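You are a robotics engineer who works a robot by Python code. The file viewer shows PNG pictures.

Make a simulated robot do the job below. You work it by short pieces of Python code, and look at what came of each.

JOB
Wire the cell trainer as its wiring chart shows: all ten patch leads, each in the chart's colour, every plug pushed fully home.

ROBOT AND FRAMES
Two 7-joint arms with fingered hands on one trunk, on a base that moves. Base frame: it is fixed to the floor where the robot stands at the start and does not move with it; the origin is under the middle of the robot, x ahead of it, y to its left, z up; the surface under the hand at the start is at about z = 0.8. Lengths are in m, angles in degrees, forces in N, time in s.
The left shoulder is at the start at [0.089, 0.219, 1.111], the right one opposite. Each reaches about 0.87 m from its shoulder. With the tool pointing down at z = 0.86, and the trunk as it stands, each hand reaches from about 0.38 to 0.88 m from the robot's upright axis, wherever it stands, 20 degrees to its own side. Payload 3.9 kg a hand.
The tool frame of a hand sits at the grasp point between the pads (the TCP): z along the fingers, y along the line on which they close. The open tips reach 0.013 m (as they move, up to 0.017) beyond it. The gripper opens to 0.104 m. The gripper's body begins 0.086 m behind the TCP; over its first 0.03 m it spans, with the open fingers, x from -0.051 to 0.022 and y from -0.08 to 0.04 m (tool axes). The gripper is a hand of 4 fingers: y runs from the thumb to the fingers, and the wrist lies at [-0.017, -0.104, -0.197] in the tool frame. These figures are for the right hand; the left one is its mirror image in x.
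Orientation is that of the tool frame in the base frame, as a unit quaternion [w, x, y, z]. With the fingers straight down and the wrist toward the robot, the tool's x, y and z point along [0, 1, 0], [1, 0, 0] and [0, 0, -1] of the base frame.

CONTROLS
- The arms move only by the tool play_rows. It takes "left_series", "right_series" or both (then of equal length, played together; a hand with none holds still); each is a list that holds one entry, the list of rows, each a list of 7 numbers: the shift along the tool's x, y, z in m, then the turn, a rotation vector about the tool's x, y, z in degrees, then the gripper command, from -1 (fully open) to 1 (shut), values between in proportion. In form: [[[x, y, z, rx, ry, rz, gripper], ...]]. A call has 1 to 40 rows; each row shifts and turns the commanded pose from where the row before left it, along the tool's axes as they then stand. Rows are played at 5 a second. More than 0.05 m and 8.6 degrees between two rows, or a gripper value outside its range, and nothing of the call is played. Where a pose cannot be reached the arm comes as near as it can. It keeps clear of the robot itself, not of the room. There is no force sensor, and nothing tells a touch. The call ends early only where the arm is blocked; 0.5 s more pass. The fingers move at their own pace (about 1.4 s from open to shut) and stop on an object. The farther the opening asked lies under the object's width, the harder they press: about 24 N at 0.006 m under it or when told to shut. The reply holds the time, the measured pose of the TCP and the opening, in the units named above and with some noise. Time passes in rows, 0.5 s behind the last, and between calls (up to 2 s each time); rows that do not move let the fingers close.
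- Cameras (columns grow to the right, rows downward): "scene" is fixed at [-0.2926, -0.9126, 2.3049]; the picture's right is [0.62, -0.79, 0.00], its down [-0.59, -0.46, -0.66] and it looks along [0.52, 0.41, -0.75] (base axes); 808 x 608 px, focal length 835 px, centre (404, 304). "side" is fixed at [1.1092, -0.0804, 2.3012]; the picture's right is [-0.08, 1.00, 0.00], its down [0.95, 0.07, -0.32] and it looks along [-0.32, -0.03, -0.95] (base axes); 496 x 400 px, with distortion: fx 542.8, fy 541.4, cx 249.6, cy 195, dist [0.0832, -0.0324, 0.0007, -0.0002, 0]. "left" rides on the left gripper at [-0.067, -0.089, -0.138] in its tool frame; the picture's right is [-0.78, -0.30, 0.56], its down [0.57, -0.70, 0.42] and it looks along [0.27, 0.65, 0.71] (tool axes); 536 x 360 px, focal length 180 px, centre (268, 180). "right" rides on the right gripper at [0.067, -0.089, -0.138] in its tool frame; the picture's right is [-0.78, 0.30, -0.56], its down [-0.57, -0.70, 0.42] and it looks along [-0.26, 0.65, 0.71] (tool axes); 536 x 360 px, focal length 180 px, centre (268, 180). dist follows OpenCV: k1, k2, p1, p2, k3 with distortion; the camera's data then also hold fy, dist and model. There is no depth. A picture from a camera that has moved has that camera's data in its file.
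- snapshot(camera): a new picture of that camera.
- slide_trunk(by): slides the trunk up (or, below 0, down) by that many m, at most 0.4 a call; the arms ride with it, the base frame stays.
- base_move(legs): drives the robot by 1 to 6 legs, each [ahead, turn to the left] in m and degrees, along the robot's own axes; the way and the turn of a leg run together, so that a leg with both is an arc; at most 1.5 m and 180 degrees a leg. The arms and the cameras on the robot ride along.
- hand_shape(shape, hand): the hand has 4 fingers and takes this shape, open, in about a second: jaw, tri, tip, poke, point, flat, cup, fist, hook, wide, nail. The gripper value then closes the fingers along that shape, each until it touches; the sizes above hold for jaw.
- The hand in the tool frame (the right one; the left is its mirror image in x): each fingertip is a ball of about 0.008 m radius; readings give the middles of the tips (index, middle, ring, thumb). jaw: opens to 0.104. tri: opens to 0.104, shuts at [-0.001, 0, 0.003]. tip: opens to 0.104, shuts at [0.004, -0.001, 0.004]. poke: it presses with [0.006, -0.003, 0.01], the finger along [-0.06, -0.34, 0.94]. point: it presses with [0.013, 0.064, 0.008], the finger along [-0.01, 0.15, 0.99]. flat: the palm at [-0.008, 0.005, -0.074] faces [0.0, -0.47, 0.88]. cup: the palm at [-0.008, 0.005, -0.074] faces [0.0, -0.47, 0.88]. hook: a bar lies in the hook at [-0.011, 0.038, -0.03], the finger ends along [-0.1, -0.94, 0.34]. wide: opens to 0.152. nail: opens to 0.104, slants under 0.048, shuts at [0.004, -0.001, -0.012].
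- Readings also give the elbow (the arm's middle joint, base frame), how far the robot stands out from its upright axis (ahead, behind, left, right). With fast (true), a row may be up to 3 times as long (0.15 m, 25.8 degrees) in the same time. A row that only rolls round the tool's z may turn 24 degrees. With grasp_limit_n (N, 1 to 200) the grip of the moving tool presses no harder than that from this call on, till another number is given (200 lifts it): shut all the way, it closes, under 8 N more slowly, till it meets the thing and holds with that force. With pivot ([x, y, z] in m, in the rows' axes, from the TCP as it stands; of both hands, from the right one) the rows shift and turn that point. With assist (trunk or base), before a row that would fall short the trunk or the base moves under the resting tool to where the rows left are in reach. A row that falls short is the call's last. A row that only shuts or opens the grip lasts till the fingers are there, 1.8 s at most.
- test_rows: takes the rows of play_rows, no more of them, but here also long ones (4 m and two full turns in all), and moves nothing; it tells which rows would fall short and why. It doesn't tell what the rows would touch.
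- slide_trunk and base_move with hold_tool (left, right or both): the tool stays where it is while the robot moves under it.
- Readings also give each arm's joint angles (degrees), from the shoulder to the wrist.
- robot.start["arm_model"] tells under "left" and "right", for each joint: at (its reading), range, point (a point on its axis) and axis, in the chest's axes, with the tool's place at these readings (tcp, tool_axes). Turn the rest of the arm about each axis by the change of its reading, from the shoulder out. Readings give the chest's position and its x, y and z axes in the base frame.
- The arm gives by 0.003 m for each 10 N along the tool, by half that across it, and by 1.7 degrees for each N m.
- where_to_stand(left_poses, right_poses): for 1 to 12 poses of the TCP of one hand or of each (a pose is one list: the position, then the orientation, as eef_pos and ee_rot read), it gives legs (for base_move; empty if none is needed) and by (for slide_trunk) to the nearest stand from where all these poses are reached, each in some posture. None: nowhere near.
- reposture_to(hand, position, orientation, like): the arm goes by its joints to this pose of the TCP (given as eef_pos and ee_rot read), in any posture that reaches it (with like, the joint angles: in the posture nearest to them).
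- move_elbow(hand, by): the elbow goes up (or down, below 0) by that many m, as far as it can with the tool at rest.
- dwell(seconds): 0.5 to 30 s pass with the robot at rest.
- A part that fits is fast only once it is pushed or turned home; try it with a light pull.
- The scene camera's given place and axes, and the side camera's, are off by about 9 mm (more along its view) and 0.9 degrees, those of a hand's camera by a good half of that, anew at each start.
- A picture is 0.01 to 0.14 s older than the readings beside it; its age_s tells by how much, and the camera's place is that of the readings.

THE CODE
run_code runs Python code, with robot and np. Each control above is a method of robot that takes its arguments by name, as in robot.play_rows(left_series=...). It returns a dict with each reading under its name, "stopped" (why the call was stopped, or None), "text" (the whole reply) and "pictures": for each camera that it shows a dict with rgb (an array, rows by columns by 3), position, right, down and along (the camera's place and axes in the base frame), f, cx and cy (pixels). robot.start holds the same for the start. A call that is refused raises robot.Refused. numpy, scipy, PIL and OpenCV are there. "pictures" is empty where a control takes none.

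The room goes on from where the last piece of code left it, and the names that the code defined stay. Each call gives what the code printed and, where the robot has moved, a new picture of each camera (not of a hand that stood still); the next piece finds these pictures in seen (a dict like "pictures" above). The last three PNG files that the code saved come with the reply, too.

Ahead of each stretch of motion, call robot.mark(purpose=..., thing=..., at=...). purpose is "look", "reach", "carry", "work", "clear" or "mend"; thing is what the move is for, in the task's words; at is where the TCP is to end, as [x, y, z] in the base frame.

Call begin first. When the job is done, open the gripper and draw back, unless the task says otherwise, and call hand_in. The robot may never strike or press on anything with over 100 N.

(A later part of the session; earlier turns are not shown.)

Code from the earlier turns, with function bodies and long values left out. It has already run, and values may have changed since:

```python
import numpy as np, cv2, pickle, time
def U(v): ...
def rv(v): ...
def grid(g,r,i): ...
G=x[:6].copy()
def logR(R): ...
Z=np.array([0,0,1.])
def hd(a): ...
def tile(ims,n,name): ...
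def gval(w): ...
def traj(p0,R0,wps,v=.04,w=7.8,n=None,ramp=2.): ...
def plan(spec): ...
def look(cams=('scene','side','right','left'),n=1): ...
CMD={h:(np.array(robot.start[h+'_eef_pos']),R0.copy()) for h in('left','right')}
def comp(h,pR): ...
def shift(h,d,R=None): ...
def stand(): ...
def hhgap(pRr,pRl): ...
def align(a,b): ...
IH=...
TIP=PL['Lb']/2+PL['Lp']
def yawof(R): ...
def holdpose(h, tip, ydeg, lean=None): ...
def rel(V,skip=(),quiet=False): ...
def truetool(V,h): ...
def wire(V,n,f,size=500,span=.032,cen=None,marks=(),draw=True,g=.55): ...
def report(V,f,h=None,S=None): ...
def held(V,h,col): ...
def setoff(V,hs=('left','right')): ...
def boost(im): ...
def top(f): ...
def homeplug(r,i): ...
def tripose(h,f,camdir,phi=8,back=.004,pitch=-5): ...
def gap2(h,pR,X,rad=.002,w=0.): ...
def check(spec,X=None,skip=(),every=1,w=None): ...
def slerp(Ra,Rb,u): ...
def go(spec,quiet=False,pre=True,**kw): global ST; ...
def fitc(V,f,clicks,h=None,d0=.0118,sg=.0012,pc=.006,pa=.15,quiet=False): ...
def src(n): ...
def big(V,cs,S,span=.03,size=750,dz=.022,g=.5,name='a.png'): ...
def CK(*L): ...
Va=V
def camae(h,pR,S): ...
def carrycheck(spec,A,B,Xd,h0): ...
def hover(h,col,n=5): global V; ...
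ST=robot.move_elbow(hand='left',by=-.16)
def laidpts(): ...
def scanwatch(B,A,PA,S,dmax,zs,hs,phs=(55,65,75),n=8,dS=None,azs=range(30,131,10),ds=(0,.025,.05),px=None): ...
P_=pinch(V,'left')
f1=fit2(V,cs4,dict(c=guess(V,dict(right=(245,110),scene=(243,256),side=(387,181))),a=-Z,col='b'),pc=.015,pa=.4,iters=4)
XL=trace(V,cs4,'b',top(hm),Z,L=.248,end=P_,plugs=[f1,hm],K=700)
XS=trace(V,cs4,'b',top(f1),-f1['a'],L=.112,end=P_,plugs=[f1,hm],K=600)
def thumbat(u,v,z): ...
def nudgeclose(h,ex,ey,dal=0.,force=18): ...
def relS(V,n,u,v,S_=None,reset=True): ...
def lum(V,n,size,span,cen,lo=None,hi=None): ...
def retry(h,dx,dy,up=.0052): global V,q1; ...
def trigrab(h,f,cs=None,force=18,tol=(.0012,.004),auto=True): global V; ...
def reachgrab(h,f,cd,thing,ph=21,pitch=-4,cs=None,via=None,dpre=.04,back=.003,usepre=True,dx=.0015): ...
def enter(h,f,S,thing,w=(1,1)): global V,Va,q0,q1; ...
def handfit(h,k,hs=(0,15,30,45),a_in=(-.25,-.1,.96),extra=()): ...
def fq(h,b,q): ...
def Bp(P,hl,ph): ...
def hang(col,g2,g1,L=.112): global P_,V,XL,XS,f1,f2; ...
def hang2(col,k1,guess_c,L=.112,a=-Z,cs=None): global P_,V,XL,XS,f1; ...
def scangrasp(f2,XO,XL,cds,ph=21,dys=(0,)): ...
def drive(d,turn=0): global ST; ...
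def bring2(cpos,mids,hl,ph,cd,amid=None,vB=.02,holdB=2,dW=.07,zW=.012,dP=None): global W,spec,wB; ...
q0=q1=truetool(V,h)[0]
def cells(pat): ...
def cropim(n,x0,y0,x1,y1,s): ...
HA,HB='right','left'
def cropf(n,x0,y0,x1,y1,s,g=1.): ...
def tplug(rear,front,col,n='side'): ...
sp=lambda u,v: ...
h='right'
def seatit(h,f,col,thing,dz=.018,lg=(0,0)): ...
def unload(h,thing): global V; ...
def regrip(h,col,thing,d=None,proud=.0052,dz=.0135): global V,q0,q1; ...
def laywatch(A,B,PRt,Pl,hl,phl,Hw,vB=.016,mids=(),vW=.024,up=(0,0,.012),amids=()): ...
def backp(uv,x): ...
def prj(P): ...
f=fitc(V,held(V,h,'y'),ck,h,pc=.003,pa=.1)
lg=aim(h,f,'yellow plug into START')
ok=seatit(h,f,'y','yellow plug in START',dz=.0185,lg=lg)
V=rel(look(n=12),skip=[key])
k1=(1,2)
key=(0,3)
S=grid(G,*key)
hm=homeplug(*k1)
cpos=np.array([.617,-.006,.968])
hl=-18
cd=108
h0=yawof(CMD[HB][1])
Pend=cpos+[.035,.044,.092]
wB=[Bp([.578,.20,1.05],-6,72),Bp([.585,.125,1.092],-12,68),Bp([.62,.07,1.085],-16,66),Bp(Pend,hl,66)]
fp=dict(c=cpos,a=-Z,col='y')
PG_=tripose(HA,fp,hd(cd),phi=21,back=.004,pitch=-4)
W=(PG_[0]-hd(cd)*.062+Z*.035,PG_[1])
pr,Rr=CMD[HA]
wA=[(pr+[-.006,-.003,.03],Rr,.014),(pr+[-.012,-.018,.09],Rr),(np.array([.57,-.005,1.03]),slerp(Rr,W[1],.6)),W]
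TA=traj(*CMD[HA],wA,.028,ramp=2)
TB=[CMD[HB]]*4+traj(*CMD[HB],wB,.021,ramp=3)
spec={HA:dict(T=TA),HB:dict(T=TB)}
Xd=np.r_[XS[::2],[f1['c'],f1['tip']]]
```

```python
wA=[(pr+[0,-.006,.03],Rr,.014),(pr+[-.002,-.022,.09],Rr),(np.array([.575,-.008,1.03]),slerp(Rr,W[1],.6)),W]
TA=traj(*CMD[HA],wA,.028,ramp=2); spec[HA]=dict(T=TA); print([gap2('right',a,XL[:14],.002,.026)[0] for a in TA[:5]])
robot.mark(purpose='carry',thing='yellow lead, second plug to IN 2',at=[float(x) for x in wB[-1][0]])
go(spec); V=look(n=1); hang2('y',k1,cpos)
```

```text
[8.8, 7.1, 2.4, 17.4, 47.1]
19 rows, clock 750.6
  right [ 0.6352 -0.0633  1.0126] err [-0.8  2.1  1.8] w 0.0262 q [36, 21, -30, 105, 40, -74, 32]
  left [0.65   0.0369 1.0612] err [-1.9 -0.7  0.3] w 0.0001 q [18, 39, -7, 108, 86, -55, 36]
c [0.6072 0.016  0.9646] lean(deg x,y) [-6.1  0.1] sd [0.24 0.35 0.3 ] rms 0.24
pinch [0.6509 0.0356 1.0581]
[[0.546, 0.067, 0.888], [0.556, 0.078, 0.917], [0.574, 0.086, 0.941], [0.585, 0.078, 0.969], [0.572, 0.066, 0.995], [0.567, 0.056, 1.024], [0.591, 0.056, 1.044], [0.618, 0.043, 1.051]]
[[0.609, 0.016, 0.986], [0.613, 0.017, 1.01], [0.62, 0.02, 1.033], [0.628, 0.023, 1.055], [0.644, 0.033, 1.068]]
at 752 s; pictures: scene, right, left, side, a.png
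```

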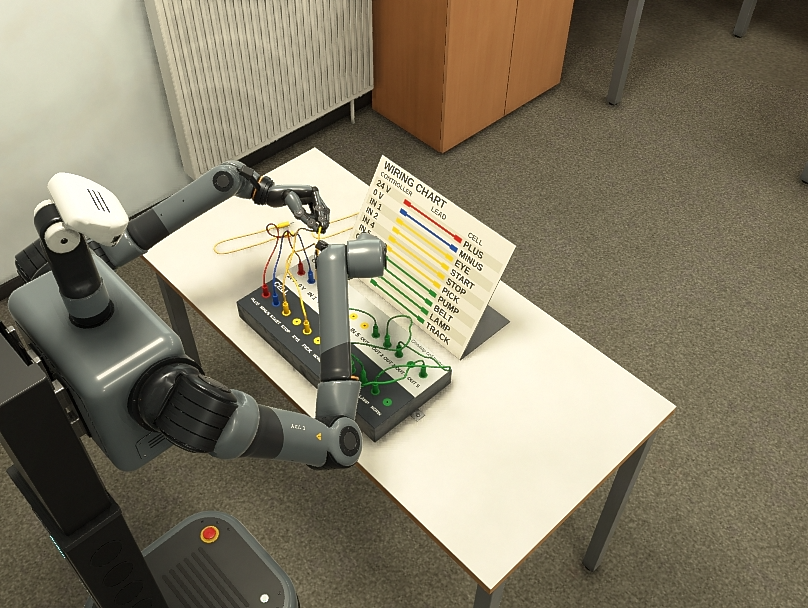

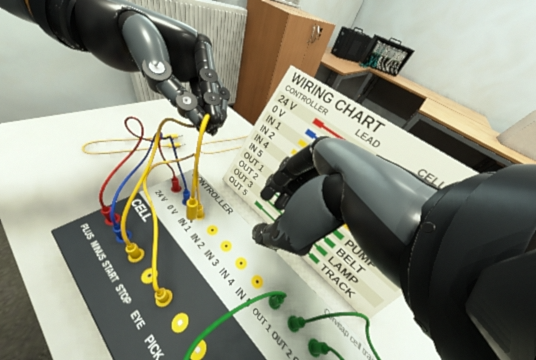

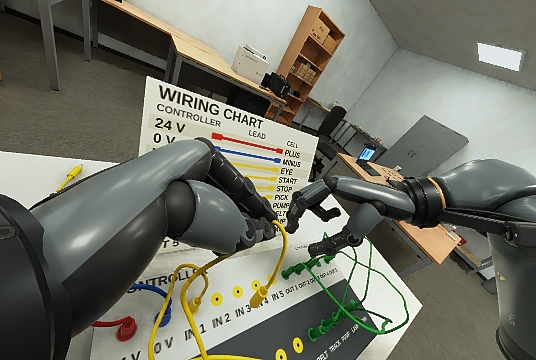

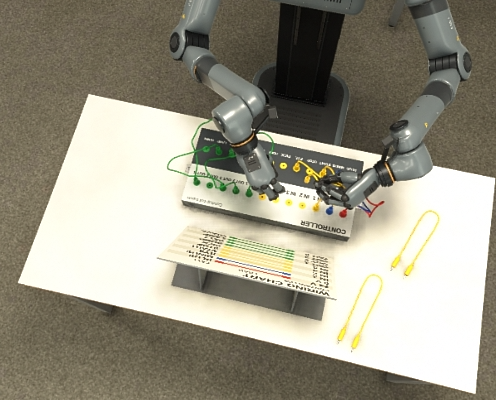

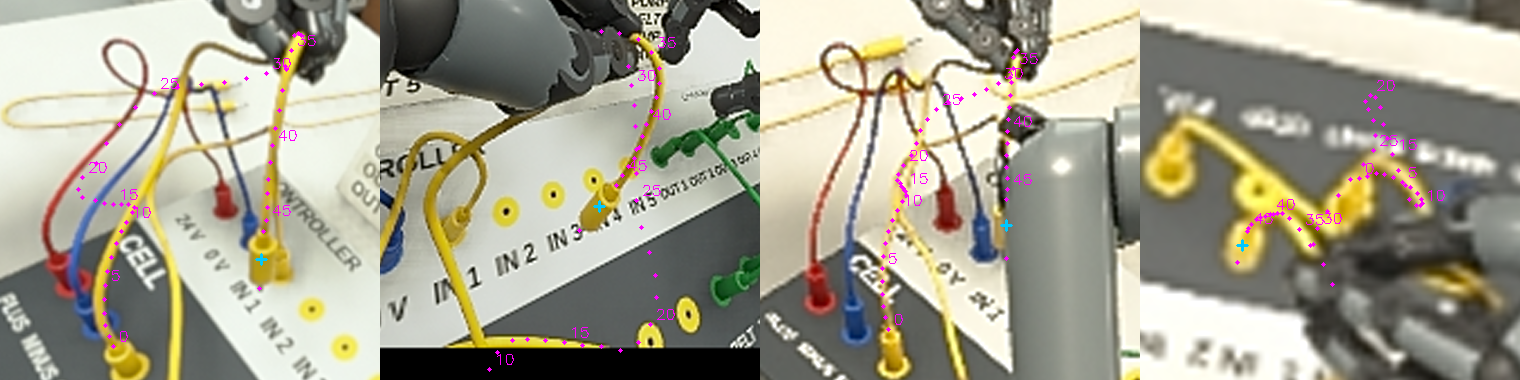

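```python
for cd in(80,90,100,110,120):
    for ph in(18,24):
        q=tripose('right',f1,hd(cd),phi=ph,back=.003,pitch=-4); print(cd,ph,hhgap(q,CMD['left']),gap2('right',q,laidpts(),.002,.03),fq('right',stand(),q))
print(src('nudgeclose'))
```

```text
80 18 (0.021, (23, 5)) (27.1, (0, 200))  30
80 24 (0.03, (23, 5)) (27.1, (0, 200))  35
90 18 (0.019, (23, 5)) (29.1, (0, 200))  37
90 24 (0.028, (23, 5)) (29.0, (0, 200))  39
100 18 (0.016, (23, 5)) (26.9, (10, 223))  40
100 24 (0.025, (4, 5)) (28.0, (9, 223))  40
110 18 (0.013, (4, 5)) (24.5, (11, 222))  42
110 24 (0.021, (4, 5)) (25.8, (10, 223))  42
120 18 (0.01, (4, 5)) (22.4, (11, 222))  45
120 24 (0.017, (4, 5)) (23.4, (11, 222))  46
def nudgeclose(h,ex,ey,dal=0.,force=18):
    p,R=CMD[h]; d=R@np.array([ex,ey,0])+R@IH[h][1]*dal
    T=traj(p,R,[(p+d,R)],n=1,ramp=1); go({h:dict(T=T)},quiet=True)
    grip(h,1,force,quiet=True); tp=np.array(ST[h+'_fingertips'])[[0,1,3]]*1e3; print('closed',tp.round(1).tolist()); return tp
at 752 s; pictures: none, as the robot has not moved
```

```python
def reachonly(h,f,cd,thing,ph=18,pitch=-4,dpre=.035,back=.003,via=None):
    global V
    PG_=tripose(h,f,hd(cd),phi=ph,back=back,pitch=pitch); pre=(PG_[0]-hd(cd)*dpre+Z*.005,PG_[1]); o='left' if h=='right' else 'right'
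    spec={h:dict(wps=([via] if via else [])+[comp(h,pre),comp(h,PG_)+(.013,)],v=.028,g=gval(.030),gr=(0,1e-3))}
    g=min(hhgap(*((q,CMD[o]) if h=='right' else (CMD[o],q)))[0] for q in plan(spec)[h][0]); print('laid',min(gap2(h,q,laidpts(),.003,.03)[0] for q in plan(spec)[h][0]),'hands',g); assert g>.011
    robot.mark(purpose='reach',thing=thing,at=[float(x) for x in PG_[0]])
    go(spec,quiet=True); V=rel(look(n=1),quiet=True); V=rel(look(n=5),quiet=True); setoff(V); report(V,f,h); centring(h)
    big(V,[h,o],f['c'],span=.026,dz=0,g=.8); tile([boost(wire(V,n_,f,500,.026,cen=f['c'],g=.8)) for n_ in(h,o)],2,'b.png')
def centring(h):
    c_,a_=IH[h]; sg=1 if h=='right' else -1; e=c_+a_*((.0037-c_[2])/a_[2])-[-.001*sg,0,.0037]; along=(.0037-c_[2])/a_[2]; print('axis off centre mm',(e[:2]*1e3).round(1),'tips along',round(along*1e3,1)); return e,along
reachonly('right',f1,100,'second yellow plug')
```

```text
laid 25.8 hands 0.018
c [0.6072 0.016  0.9646] lean(deg x,y) [-6.1  0.1] sd [0.24 0.35 0.3 ] rms 0.24
   in hand c [-2.3 -0.6  6.6] a [-0.304 -0.07   0.95 ] tips along [-7.9 -1.5 -2.1] dist [24.5 25.  23.3]
axis off centre mm [-0.4 -0.4] tips along -3.0
at 753 s; pictures: scene, right, side, a.png, b.png
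```

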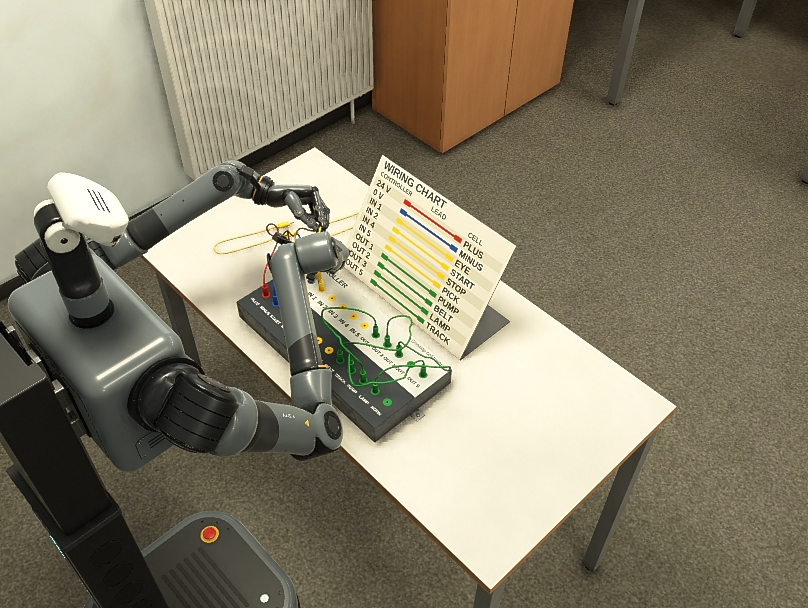

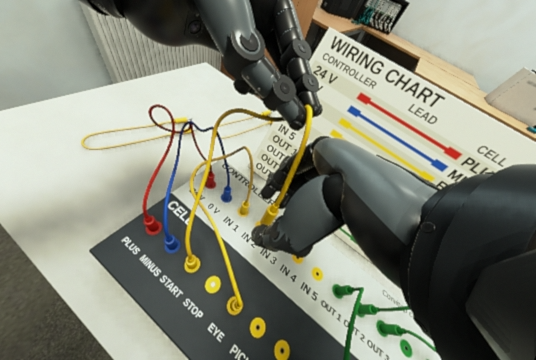

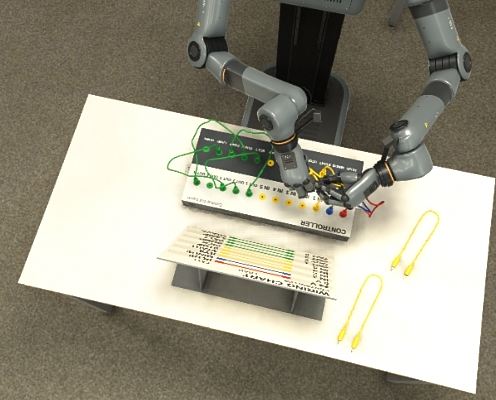

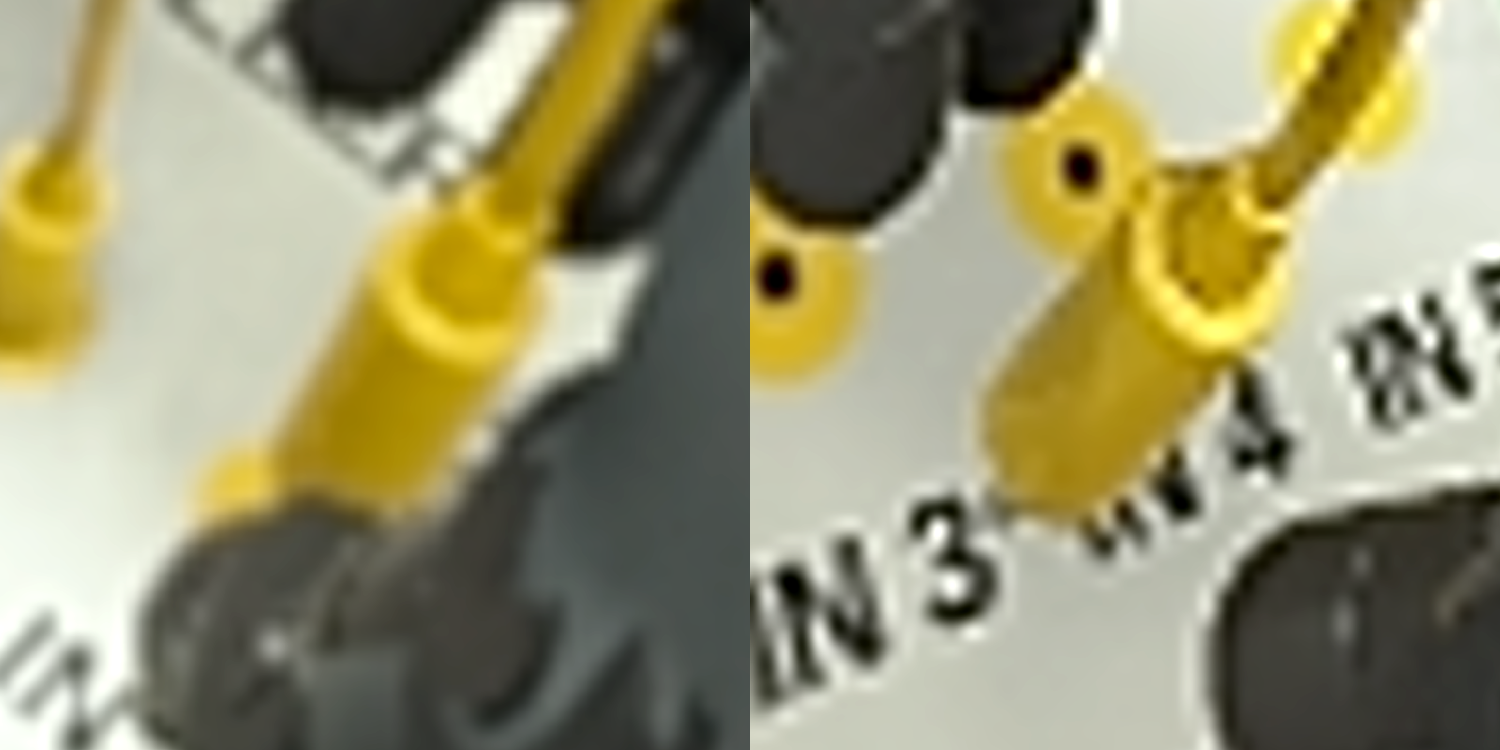

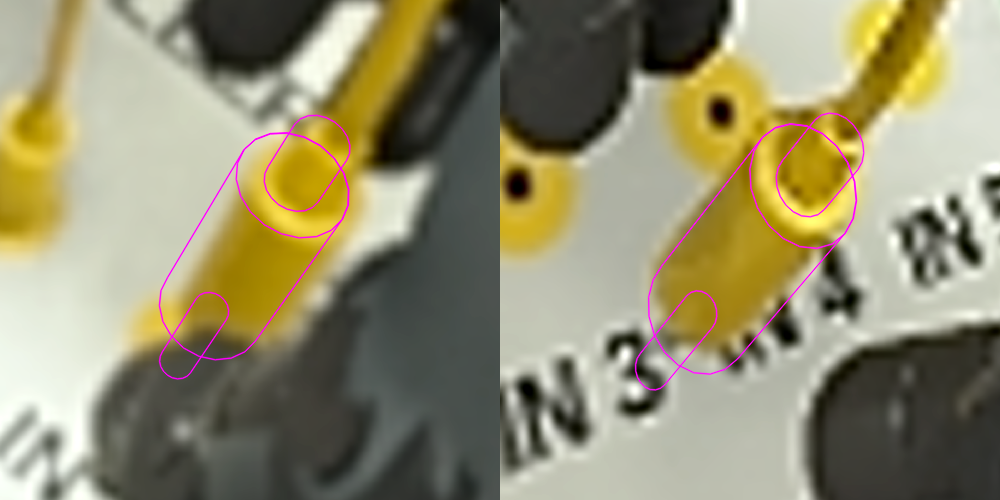

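```python
ck=CK(('right','ring',390,280,.4),('right','ring',420,325,.4),('right','ring',475,345,.4),('right','ring',522,305,.5),('right','ring',408,225,.6),('right','edge',300,420,.6),('right','edge',450,450,.6),('right','top',505,205,.8),
      ('left','ring',1148,240,.4),('left','ring',1172,300,.4),('left','ring',1225,332,.4),('left','ring',1272,285,.4),('left','edge',1040,322,.6),('left','edge',1160,440,.6),('left','fring',985,420,.6),('left','fring',1055,522,.7))
fg=fitc(V,f1,ck,None,pc=.004,pa=.15); report(V,fg,h); e,al=centring(h)
```

```text
residuals [('r', 'ring', [0.1]), ('r', 'ring', [0.2]), ('r', 'ring', [0.1]), ('r', 'ring', [-0.6]), ('r', 'ring', [-0.1]), ('r', 'edge', [-0.9]), ('r', 'edge', [-0.5]), ('r', 'top', [-0.3, 0.4]), ('l', 'ring', [-0.3]), ('l', 'ring', [-0.4]), ('l', 'ring', [-0.1]), ('l', 'ring', [-0.3]), ('l', 'edge', [-0.2]), ('l', 'edge', [-0.3]), ('l', 'fring', [0.2]), ('l', 'fring', [0.4])]
c [0.6086 0.0141 0.9647] lean(deg x,y) [-4.7 -2.1] sd [0.9  0.67 0.56] rms 0.60
   in hand c [-4.2  0.5  5.8] a [-0.343 -0.052  0.938] tips along [-7.7 -0.6 -2.5] dist [24.3 23.3 24.4]
axis off centre mm [-2.4  0.6] tips along -2.2
at 753 s; pictures: none, as the robot has not moved
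```

```python
tp=nudgeclose(h,-.002,.0003,-.0003)
V=rel(look(n=1),quiet=True); V=rel(look(n=6),quiet=True); setoff(V); big(V,['right','left'],fg['c'],span=.026,dz=0,g=.8)
IH['right']=(np.array([-.002,.0005,.0062]),U([-.27,-.09,.96]))
PRt=holdpose('right',S+[0,0,.007],15); print(camae('right',PRt,S))
Xl=np.linspace(top(hm),P_+[0,.04,-.02],20)
res=scanwatch('left','right',PRt,S,.17,(.95,.97,.99,1.01,1.03),range(-50,41,10),n=8,ds=(0,.025,.05,.075),azs=range(30,151,10))
```

```text
closed [[8.6, 10.0, 4.1], [-11.3, 7.0, 4.2], [0.1, -15.1, 3.0]]
(np.float64(-179.8466348712132), np.float64(59.705746339722324))
[0.712, 0.132, 0.99] 0 75 gap 0.1 az 97 daz 84 el 46 los 0.012 0.004 0.1 px [283.0, 325.0] short 99 99 laid 16.9
[0.758, 0.079, 0.95] -20 65 gap 0.07 az 73 daz 107 el 48 los 0.008 0.004 0.1 px [317.0, 326.0] short 99 99 laid 44.8
[0.758, 0.079, 0.95] -30 65 gap 0.073 az 68 daz 112 el 46 los 0.009 0.005 0.1 px [318.0, 306.0] short 99 99 laid 51.9
[0.691, 0.142, 0.99] -10 75 gap 0.11 az 96 daz 84 el 43 los 0.013 0.003 0.1 px [281.0, 290.0] short 99 99 laid 12.5
[0.57, 0.143, 0.97] -10 75 gap 0.123 az 120 daz 60 el 36 los 0.004 0.006 0.1 px [261.0, 221.0] short 99 99 laid 8.3
[0.691, 0.142, 0.99] 0 75 gap 0.107 az 101 daz 79 el 44 los 0.014 0.003 0.1 px [283.0, 307.0] short 99 99 laid 12.5
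[0.781, 0.093, 0.95] -20 55 gap 0.097 az 68 daz 112 el 50 los 0.006 0.007 0.1 px [357.0, 331.0] short 99 99 laid 63.2
[0.758, 0.079, 0.95] -20 75 gap 0.071 az 73 daz 107 el 43 los 0.011 0.001 0.1 px [299.0, 333.0] short 99 99 laid 39.9
at 755 s; pictures: scene, right, side, a.png
```

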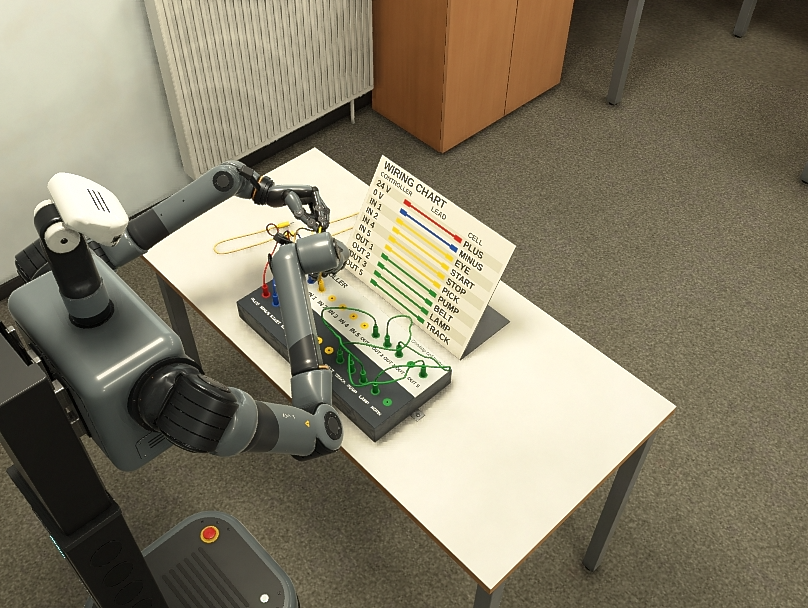

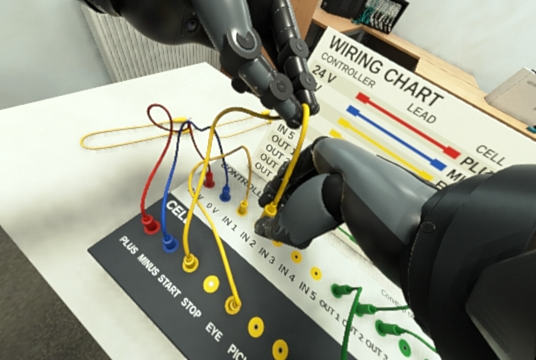

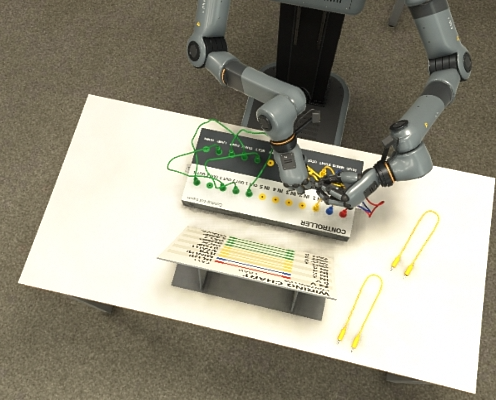

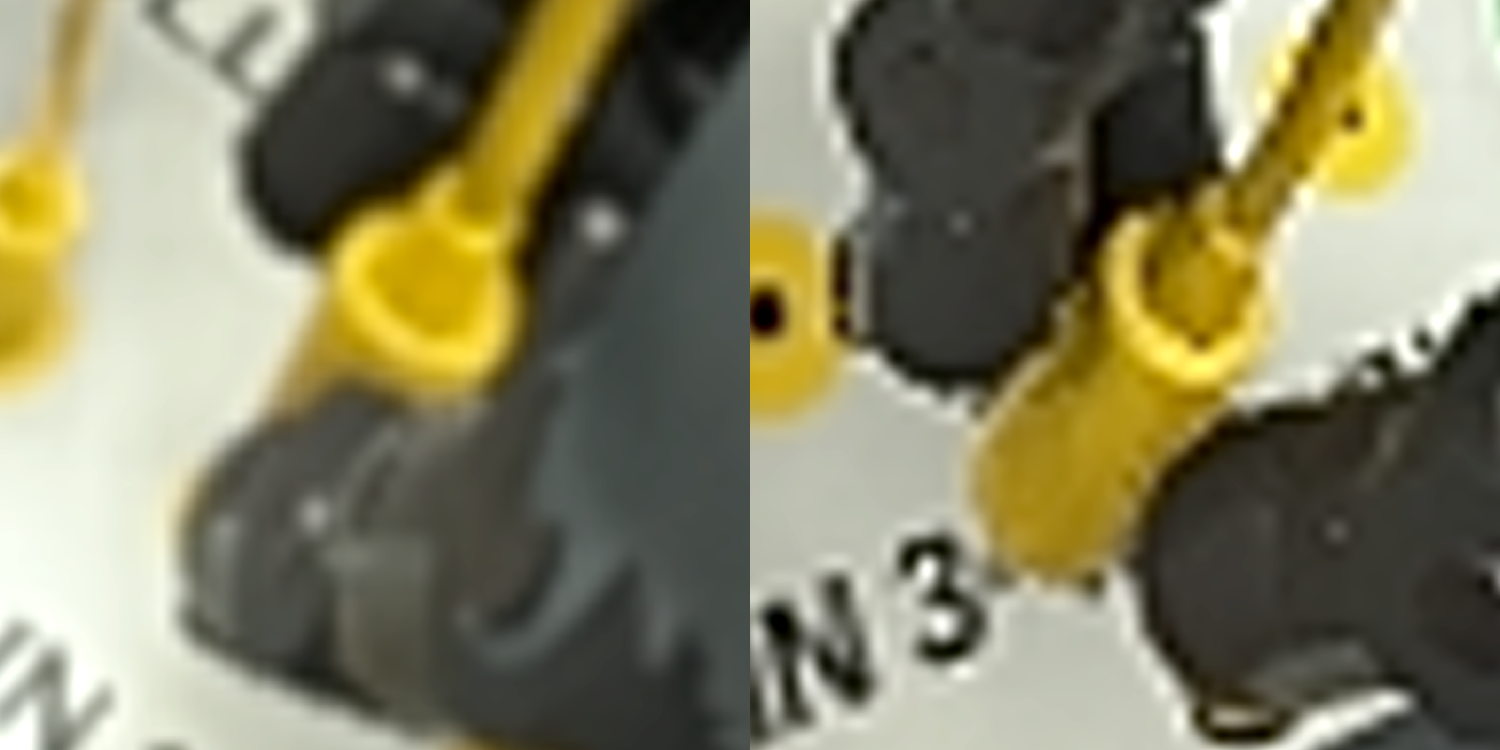

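```python
IH['right']=(np.array([-.0015,.0015,.0068]),U([-.21,-.12,.97]))
PRt=holdpose('right',S+[0,0,.008],14); Hw=Bp([.752,.082,.96],-20,70)
spec=laywatch(HA,HB,PRt,[.662,.062,1.003],-16,56,Hw,vB=.010,mids=[Bp([.715,.092,1.02],-18,64)],up=(-.003,-.004,.022))
check(spec,every=2); pp=plan(spec); print([round(float(np.linalg.norm(b[0]-(a[0]+a[1]@(IH[h][0]-IH[h][1]*.022)))),3) for a,b in zip(pp[HA][0],pp[HB][0])],min(hhgap(a,b)[0] for a,b in zip(pp[HA][0],pp[HB][0])))
```

```text
0 hh   20 | l [0.652 0.039 1.059] floor 176.7 chart 181 plugs 143.3 laid (50.9, (29, 218)) | r [0.609 0.013 0.967] floor 98.9 chart 181 plugs 78.8 laid (34.1, (11, 223))
 2 hh   22 | l [0.655 0.046 1.042] floor 162.2 chart 172 plugs 129.2 laid (39.9, (29, 174)) | r [0.616 0.012 0.955] floor 87.5 chart 171 plugs 66.5 laid (28.0, (11, 224))
 4 hh   23 | l [0.659 0.054 1.023] floor 145.8 chart 163 plugs 114.0 laid (23.7, (29, 174)) | r [0.624 0.01  0.942] floor 74.4 chart 158 plugs 53.0 laid (22.5, (11, 225))
 6 hh   26 | l [0.661 0.06  1.006] floor 131.5 chart 154 plugs 99.1 laid (12.5, (29, 174)) | r [0.631 0.009 0.928] floor 61.4 chart 146 plugs 40.6 laid (19.2, (10, 226))
 8 hh   28 | l [0.662 0.061 1.004] floor 129.4 chart 152 plugs 99.4 laid (11.4, (29, 174)) | r [0.638 0.008 0.916] floor 50.1 chart 136 plugs 31.4 laid (18.2, (10, 227))
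10 hh   28 | l [0.662 0.061 1.004] floor 129.4 chart 152 plugs 99.4 laid (11.4, (29, 174)) | r [0.639 0.008 0.914] floor 48.4 chart 134 plugs 30.2 laid (18.3, (10, 228))
12 hh   47 | l [0.663 0.074 1.017] floor 142.5 chart 159 plugs 111.1 laid (19.8, (0, 218)) | r [0.639 0.009 0.91 ] floor 44.0 chart 132 plugs 26.8 laid (17.1, (10, 228))
14 hh   71 | l [0.685 0.089 1.023] floor 145.7 chart 144 plugs 119.6 laid (30.9, (0, 218)) | r [0.641 0.01  0.901] floor 35.2 chart 127 plugs 20.7 laid (15.8, (10, 229))
16 hh   82 | l [0.73  0.091 1.012] floor 133.1 chart 98 plugs 123.0 laid (40.7, (2, 173)) | r [0.642 0.012 0.893] floor 27.5 chart 122 plugs 16.6 laid (15.1, (10, 230))
18 hh   76 | l [0.75  0.083 0.969] floor 93.1 chart 56 plugs 92.3 laid (37.8, (6, 167)) | r [0.642 0.012 0.892] floor 26.4 chart 122 plugs 16.2 laid (15.0, (10, 230))
19 hh   73 | l [0.752 0.082 0.961] floor 85.7 chart 50 plugs 87.2 laid (37.5, (6, 167)) | r [0.642 0.012 0.892] floor 26.4 chart 122 plugs 16.2 laid (15.0, (10, 230))
20 rows: every row is in reach
[0.09, 0.089, 0.087, 0.086, 0.085, 0.085, 0.086, 0.089, 0.092, 0.093, 0.093, 0.099, 0.114, 0.128, 0.138, 0.152, 0.156, 0.149, 0.142, 0.139] 0.02
at 755 s; pictures: scene, side
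```

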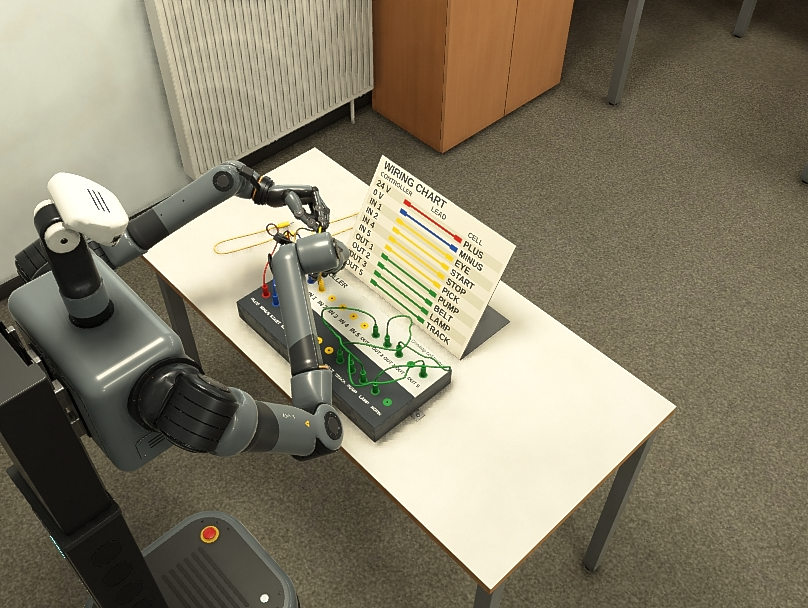

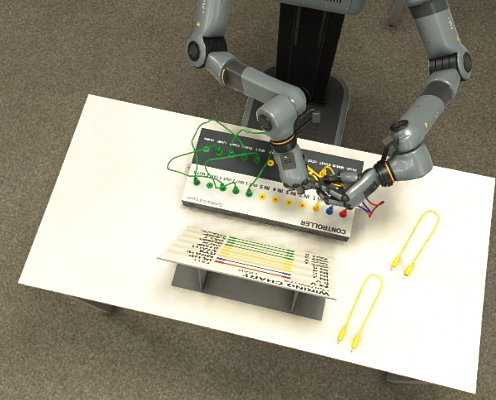

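```python
spec=laywatch(HA,HB,PRt,[.662,.062,1.003],-16,56,Hw,vB=.010,mids=[Bp([.688,.096,1.04],-17,60),Bp([.735,.09,1.022],-19,66)],up=(-.003,-.004,.022))
robot.mark(purpose='carry',thing='yellow plug over IN 2',at=[float(x) for x in PRt[0]])
go(spec); hover(h,'y'); big(V,['right','left'],S,span=.027,dz=.02,g=.8)
```

```text
21 rows, clock 759.9
  left [0.7522 0.0819 0.962 ] err [0.3 0.2 1.1] w 0.0227 q [36, 30, -4, 59, 100, -65, 2]
  right [0.6413 0.0137 0.8942] err [-0.6  1.6  1.9] w 0.0052 q [34, 14, -48, 91, 17, -59, 43]
left no sockets
left no sockets
right n 4 dt [1.81 1.28 0.07] dr [-0.   -0.   -0.01] sd [0.2  0.21 0.25] max px 0.18
 right true [0.6417 0.0146 0.8939] minus cmd mm [-0.2   2.53  1.63] deg [-0.06  0.25 -0.16] tips [[7.7, 9.1, 4.3], [-11.0, 7.8, 3.4], [-0.4, -10.5, 1.9]]
at 760 s; pictures: scene, right, left, side, b.png, a.png
```

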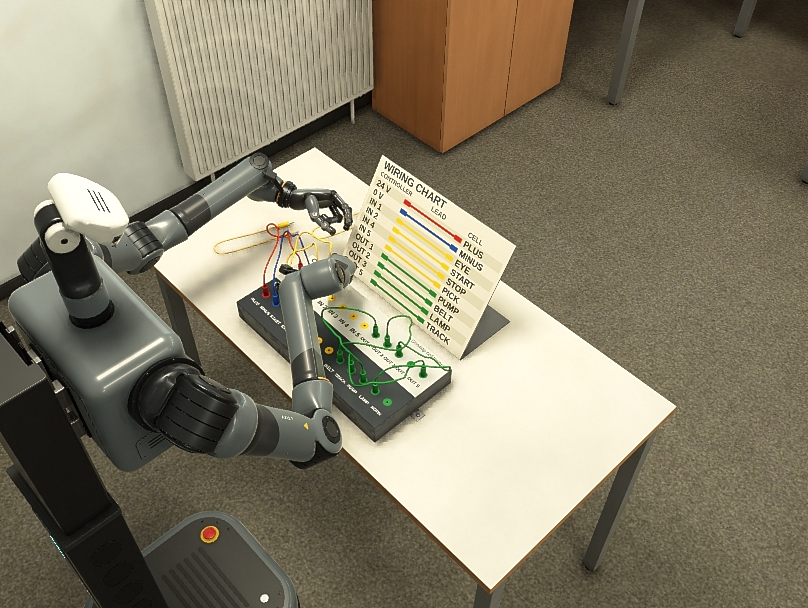

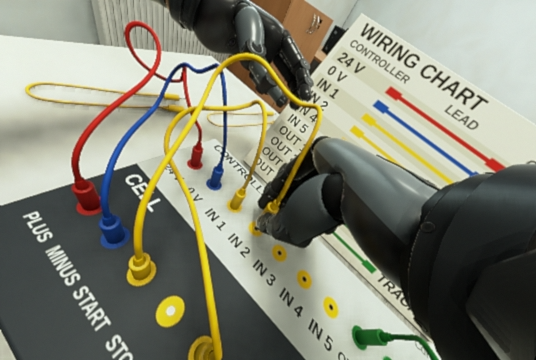

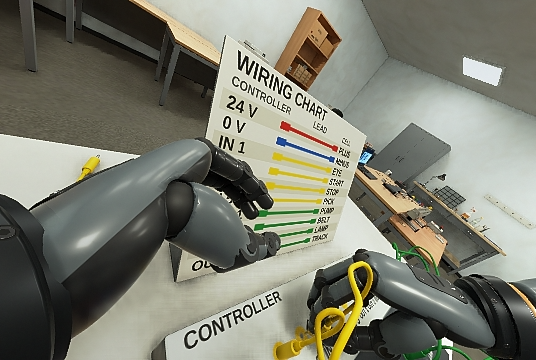

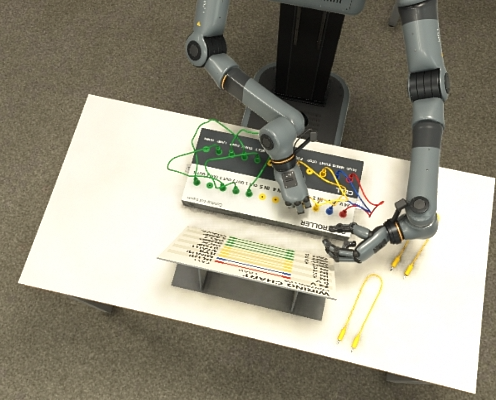

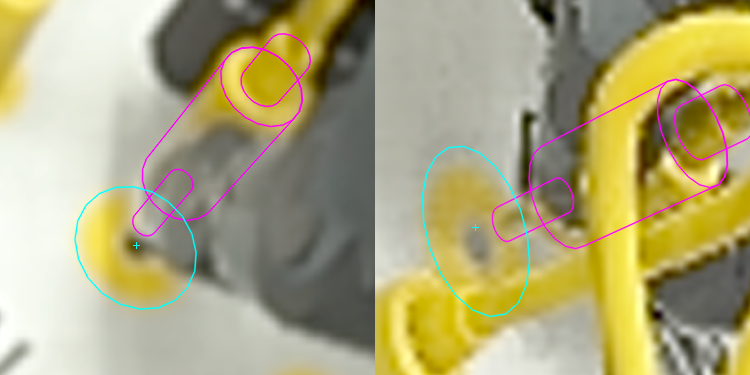

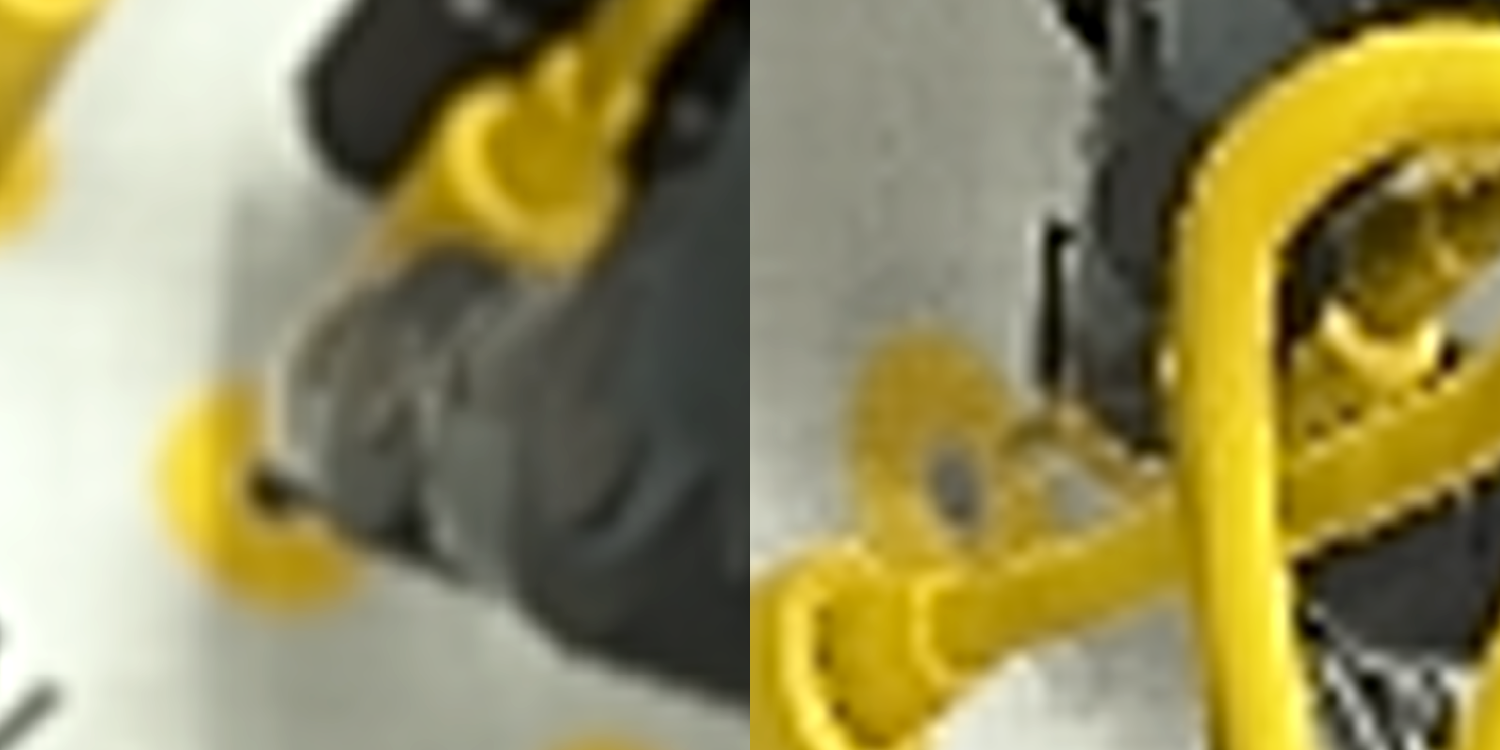

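```python
relS(V,'left',957,487)
ck=CK(('right','ring',462,150,.4),('right','ring',485,205,.4),('right','ring',548,243,.5),('right','ring',598,200,.7),('right','ring',490,100,.6),('right','edge',385,228,.7),('right','top',592,75,.8),
      ('left','fring',1068,400,.9),('left','fring',1135,485,.9),('left','axis',1035,432,.7),('left','tip',1005,448,1.2),('left','ring',1338,325,.6),('left','ring',1385,365,.6),('left','ring',1428,345,.7))
f=fitc(V,held(V,h,'y'),ck,h,pc=.003,pa=.1); report(V,f,h,S)
tile([boost(wire(V,n_,f,750,.027,cen=S+[0,0,.02],g=.7,marks=[S])) for n_ in('right','left')],2,'b.png')
```

```text
left turned by deg 0.34
  residuals [('r', 'ring', [-0.1]), ('r', 'ring', [0.1]), ('r', 'ring', [0.5]), ('r', 'ring', [-0.1]), ('r', 'ring', [0.2]), ('r', 'edge', [-0.3]), ('r', 'top', [-0.7, 1.5]), ('l', 'fring', [0.0]), ('l', 'fring', [-0.3]), ('l', 'axis', [-0.3]), ('l', 'tip', [0.7, -0.1]), ('l', 'ring', [0.3]), ('l', 'ring', [0.0]), ('l', 'ring', [-0.3])]
c [0.6449 0.0142 0.8869] lean(deg x,y) [-0.8 -2.8] sd [0.73 1.08 0.6 ] rms 0.65
   tip-socket mm [ 0.36 -0.87  6.73]
   in hand c [-2.7  2.3  6.9] a [-0.253 -0.138  0.958] tips along [-6.1 -2.  -3.6] dist [11.2 10.4 13.4]
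at 760 s; pictures: b.png
```

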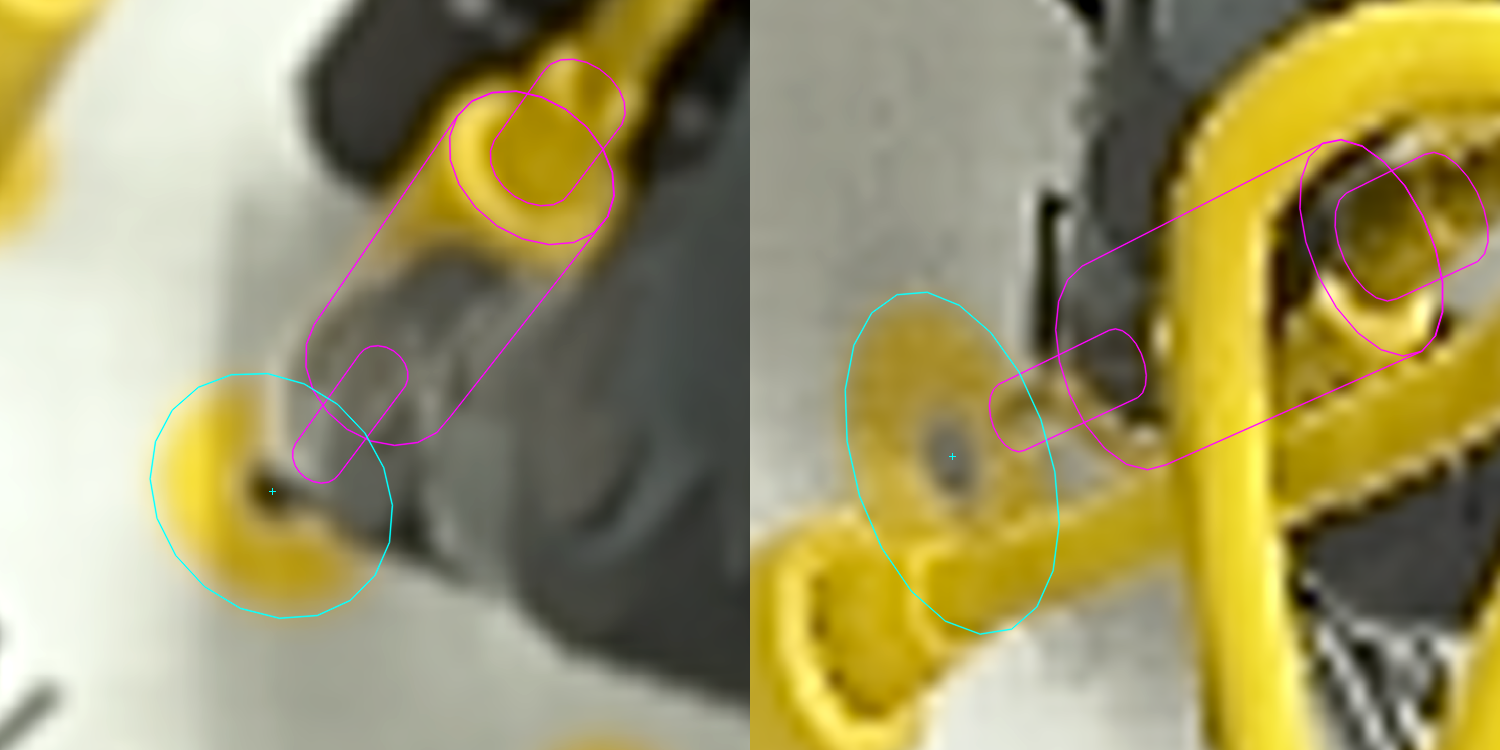

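```python
def aim2(h,f,thing,frac=.75):
    global V,Va,q0,q1
    assert f['rms']<.95 and np.linalg.norm((f['tip']-S)[:2])<.005
    p,R=truetool(V,h); q0=p; Q=rv(np.degrees(logR(align(f['a'],-Z)))*frac); t1=S+[0,0,.0025]
    p1=t1+Q@(p-f['tip']); pc,Rc=CMD[h]
    robot.mark(purpose='work',thing=thing,at=[float(x) for x in p1-[0,0,.016]])
    go({h:dict(wps=[(pc+p1-p,Q@Rc)],v=.003,w=2.,ramp=1)},quiet=True)
    V=rel(look((h,),n=3),skip=[key],quiet=True); qm=truetool(V,h)[0]; g=held(V,h,f['col']); r=S-g['tip']; l0=qm-CMD[h][0]; print('left to go',(r*1e3).round(1),'lean',np.degrees(g['a'][:2]).round(1))
    go({h:dict(wps=[shift(h,[r[0],r[1],r[2]+.001]),shift(h,[r[0],r[1],r[2]-.004])],v=.0025,ramp=1)},quiet=True)
    V=rel(look(n=2),skip=[key],quiet=True); q1=truetool(V,h)[0]; lg=(q1-CMD[h][0]-l0)*1e3; g=held(V,h,f['col'])
    print('lag',lg.round(1),'tip-socket',((g['tip']-S)*1e3).round(1),np.round(np.array(ST[h+'_fingertips'])[[0,1,3]]*1e3,1).tolist())
    q0=q1.copy(); f.update(c=g['c'],a=g['a'],tip=g['tip'])
    o='left' if h=='right' else 'right'; tile([boost(wire(V,n_,g,400,.022,cen=S+[0,0,.012],g=.7,draw=d,marks=[S] if d else [])) for d in(False,True) for n_ in (h,o)],4,'a.png'); return lg
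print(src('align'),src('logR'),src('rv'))
Qt=rv(np.degrees(logR(align(f['a'],-Z)))*.75); print(np.degrees((Qt@f['a'])[:2]))
```

```text
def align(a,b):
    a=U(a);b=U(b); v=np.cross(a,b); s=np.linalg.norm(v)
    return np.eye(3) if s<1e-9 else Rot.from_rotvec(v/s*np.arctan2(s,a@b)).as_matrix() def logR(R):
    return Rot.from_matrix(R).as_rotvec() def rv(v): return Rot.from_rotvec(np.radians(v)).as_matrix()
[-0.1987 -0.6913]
at 760 s; pictures: none, as the robot has not moved
```

```python
lg=aim2(h,f,'yellow plug into IN 2')
```

```text
Traceback (most recent call last):
  File "code473", line 1, in <module>
    lg=aim2(h,f,'yellow plug into IN 2')
  File "code472", line 8, in aim2
    V=rel(look((h,),n=3),skip=[key],quiet=True); qm=truetool(V,h)[0]; g=held(V,h,f['col']); r=S-g['tip']; l0=qm-CMD[h][0]; print('left to go',(r*1e3).round(1),'lean',np.degrees(g['a'][:2]).round(1))
                                                                                                ~^^^^^^^
KeyError: 'tip'
at 761 s; pictures: scene, right, side
```

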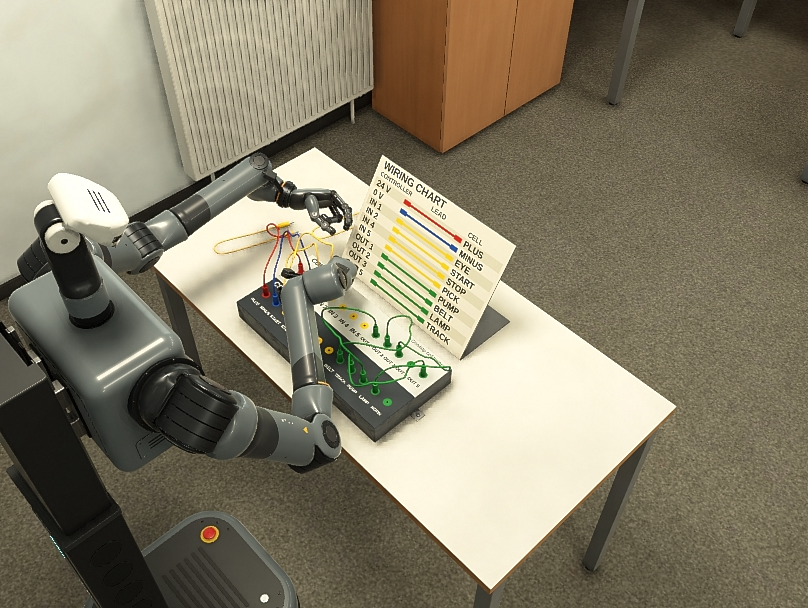

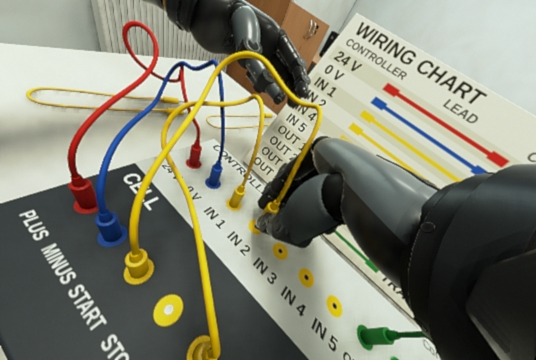

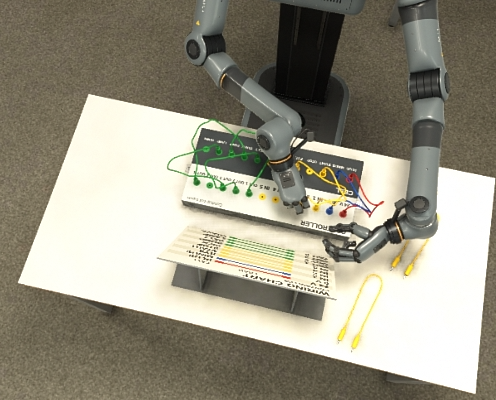

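```python
def heldt(V,h,col):
    g=held(V,h,col); g['tip']=g['c']+g['a']*TIP; return g
def stage2(h,f):
    global V,q0,q1
    V=rel(look((h,),n=3),skip=[key],quiet=True); qm=truetool(V,h)[0]; g=heldt(V,h,f['col']); r=S-g['tip']; l0=qm-CMD[h][0]; print('left to go',(r*1e3).round(1),'lean',np.degrees(g['a'][:2]).round(1))
    assert np.linalg.norm(r[:2])<.003
    go({h:dict(wps=[shift(h,[r[0],r[1],min(r[2]+.001,0)]),shift(h,[r[0],r[1],r[2]-.004])],v=.0025,ramp=1)},quiet=True)
    V=rel(look(n=2),skip=[key],quiet=True); q1=truetool(V,h)[0]; lg=(q1-CMD[h][0]-l0)*1e3; g=heldt(V,h,f['col'])
    print('lag',lg.round(1),'tip-socket',((g['tip']-S)*1e3).round(1),np.round(np.array(ST[h+'_fingertips'])[[0,1,3]]*1e3,1).tolist())
    q0=q1.copy(); f.update(c=g['c'],a=g['a'],tip=g['tip'])
    o='left' if h=='right' else 'right'; tile([boost(wire(V,n_,g,400,.022,cen=S+[0,0,.012],g=.7,draw=d,marks=[S] if d else [])) for d in(False,True) for n_ in (h,o)],4,'a.png'); return lg
def aim2(h,f,thing,frac=.75):
    assert f['rms']<.95 and np.linalg.norm((f['tip']-S)[:2])<.005
    p,R=truetool(V,h); Q=rv(np.degrees(logR(align(f['a'],-Z)))*frac); t1=S+[0,0,.0025]
    p1=t1+Q@(p-f['tip']); pc,Rc=CMD[h]
    robot.mark(purpose='work',thing=thing,at=[float(x) for x in p1-[0,0,.016]])
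    go({h:dict(wps=[(pc+p1-p,Q@Rc)],v=.003,w=2.,ramp=1)},quiet=True)
    return stage2(h,f)
lg=stage2(h,f)
```

```text
left to go [-1.   2.4 -2.7] lean [ 0.2 -1. ]
left no sockets
lag [-0.1  1.6  1.5] tip-socket [-0.2  1.7 -2.5] [[9.2, 9.2, 2.9], [-11.0, 7.8, 3.4], [0.2, -10.6, 2.3]]
at 762 s; pictures: scene, right, side, a.png
```

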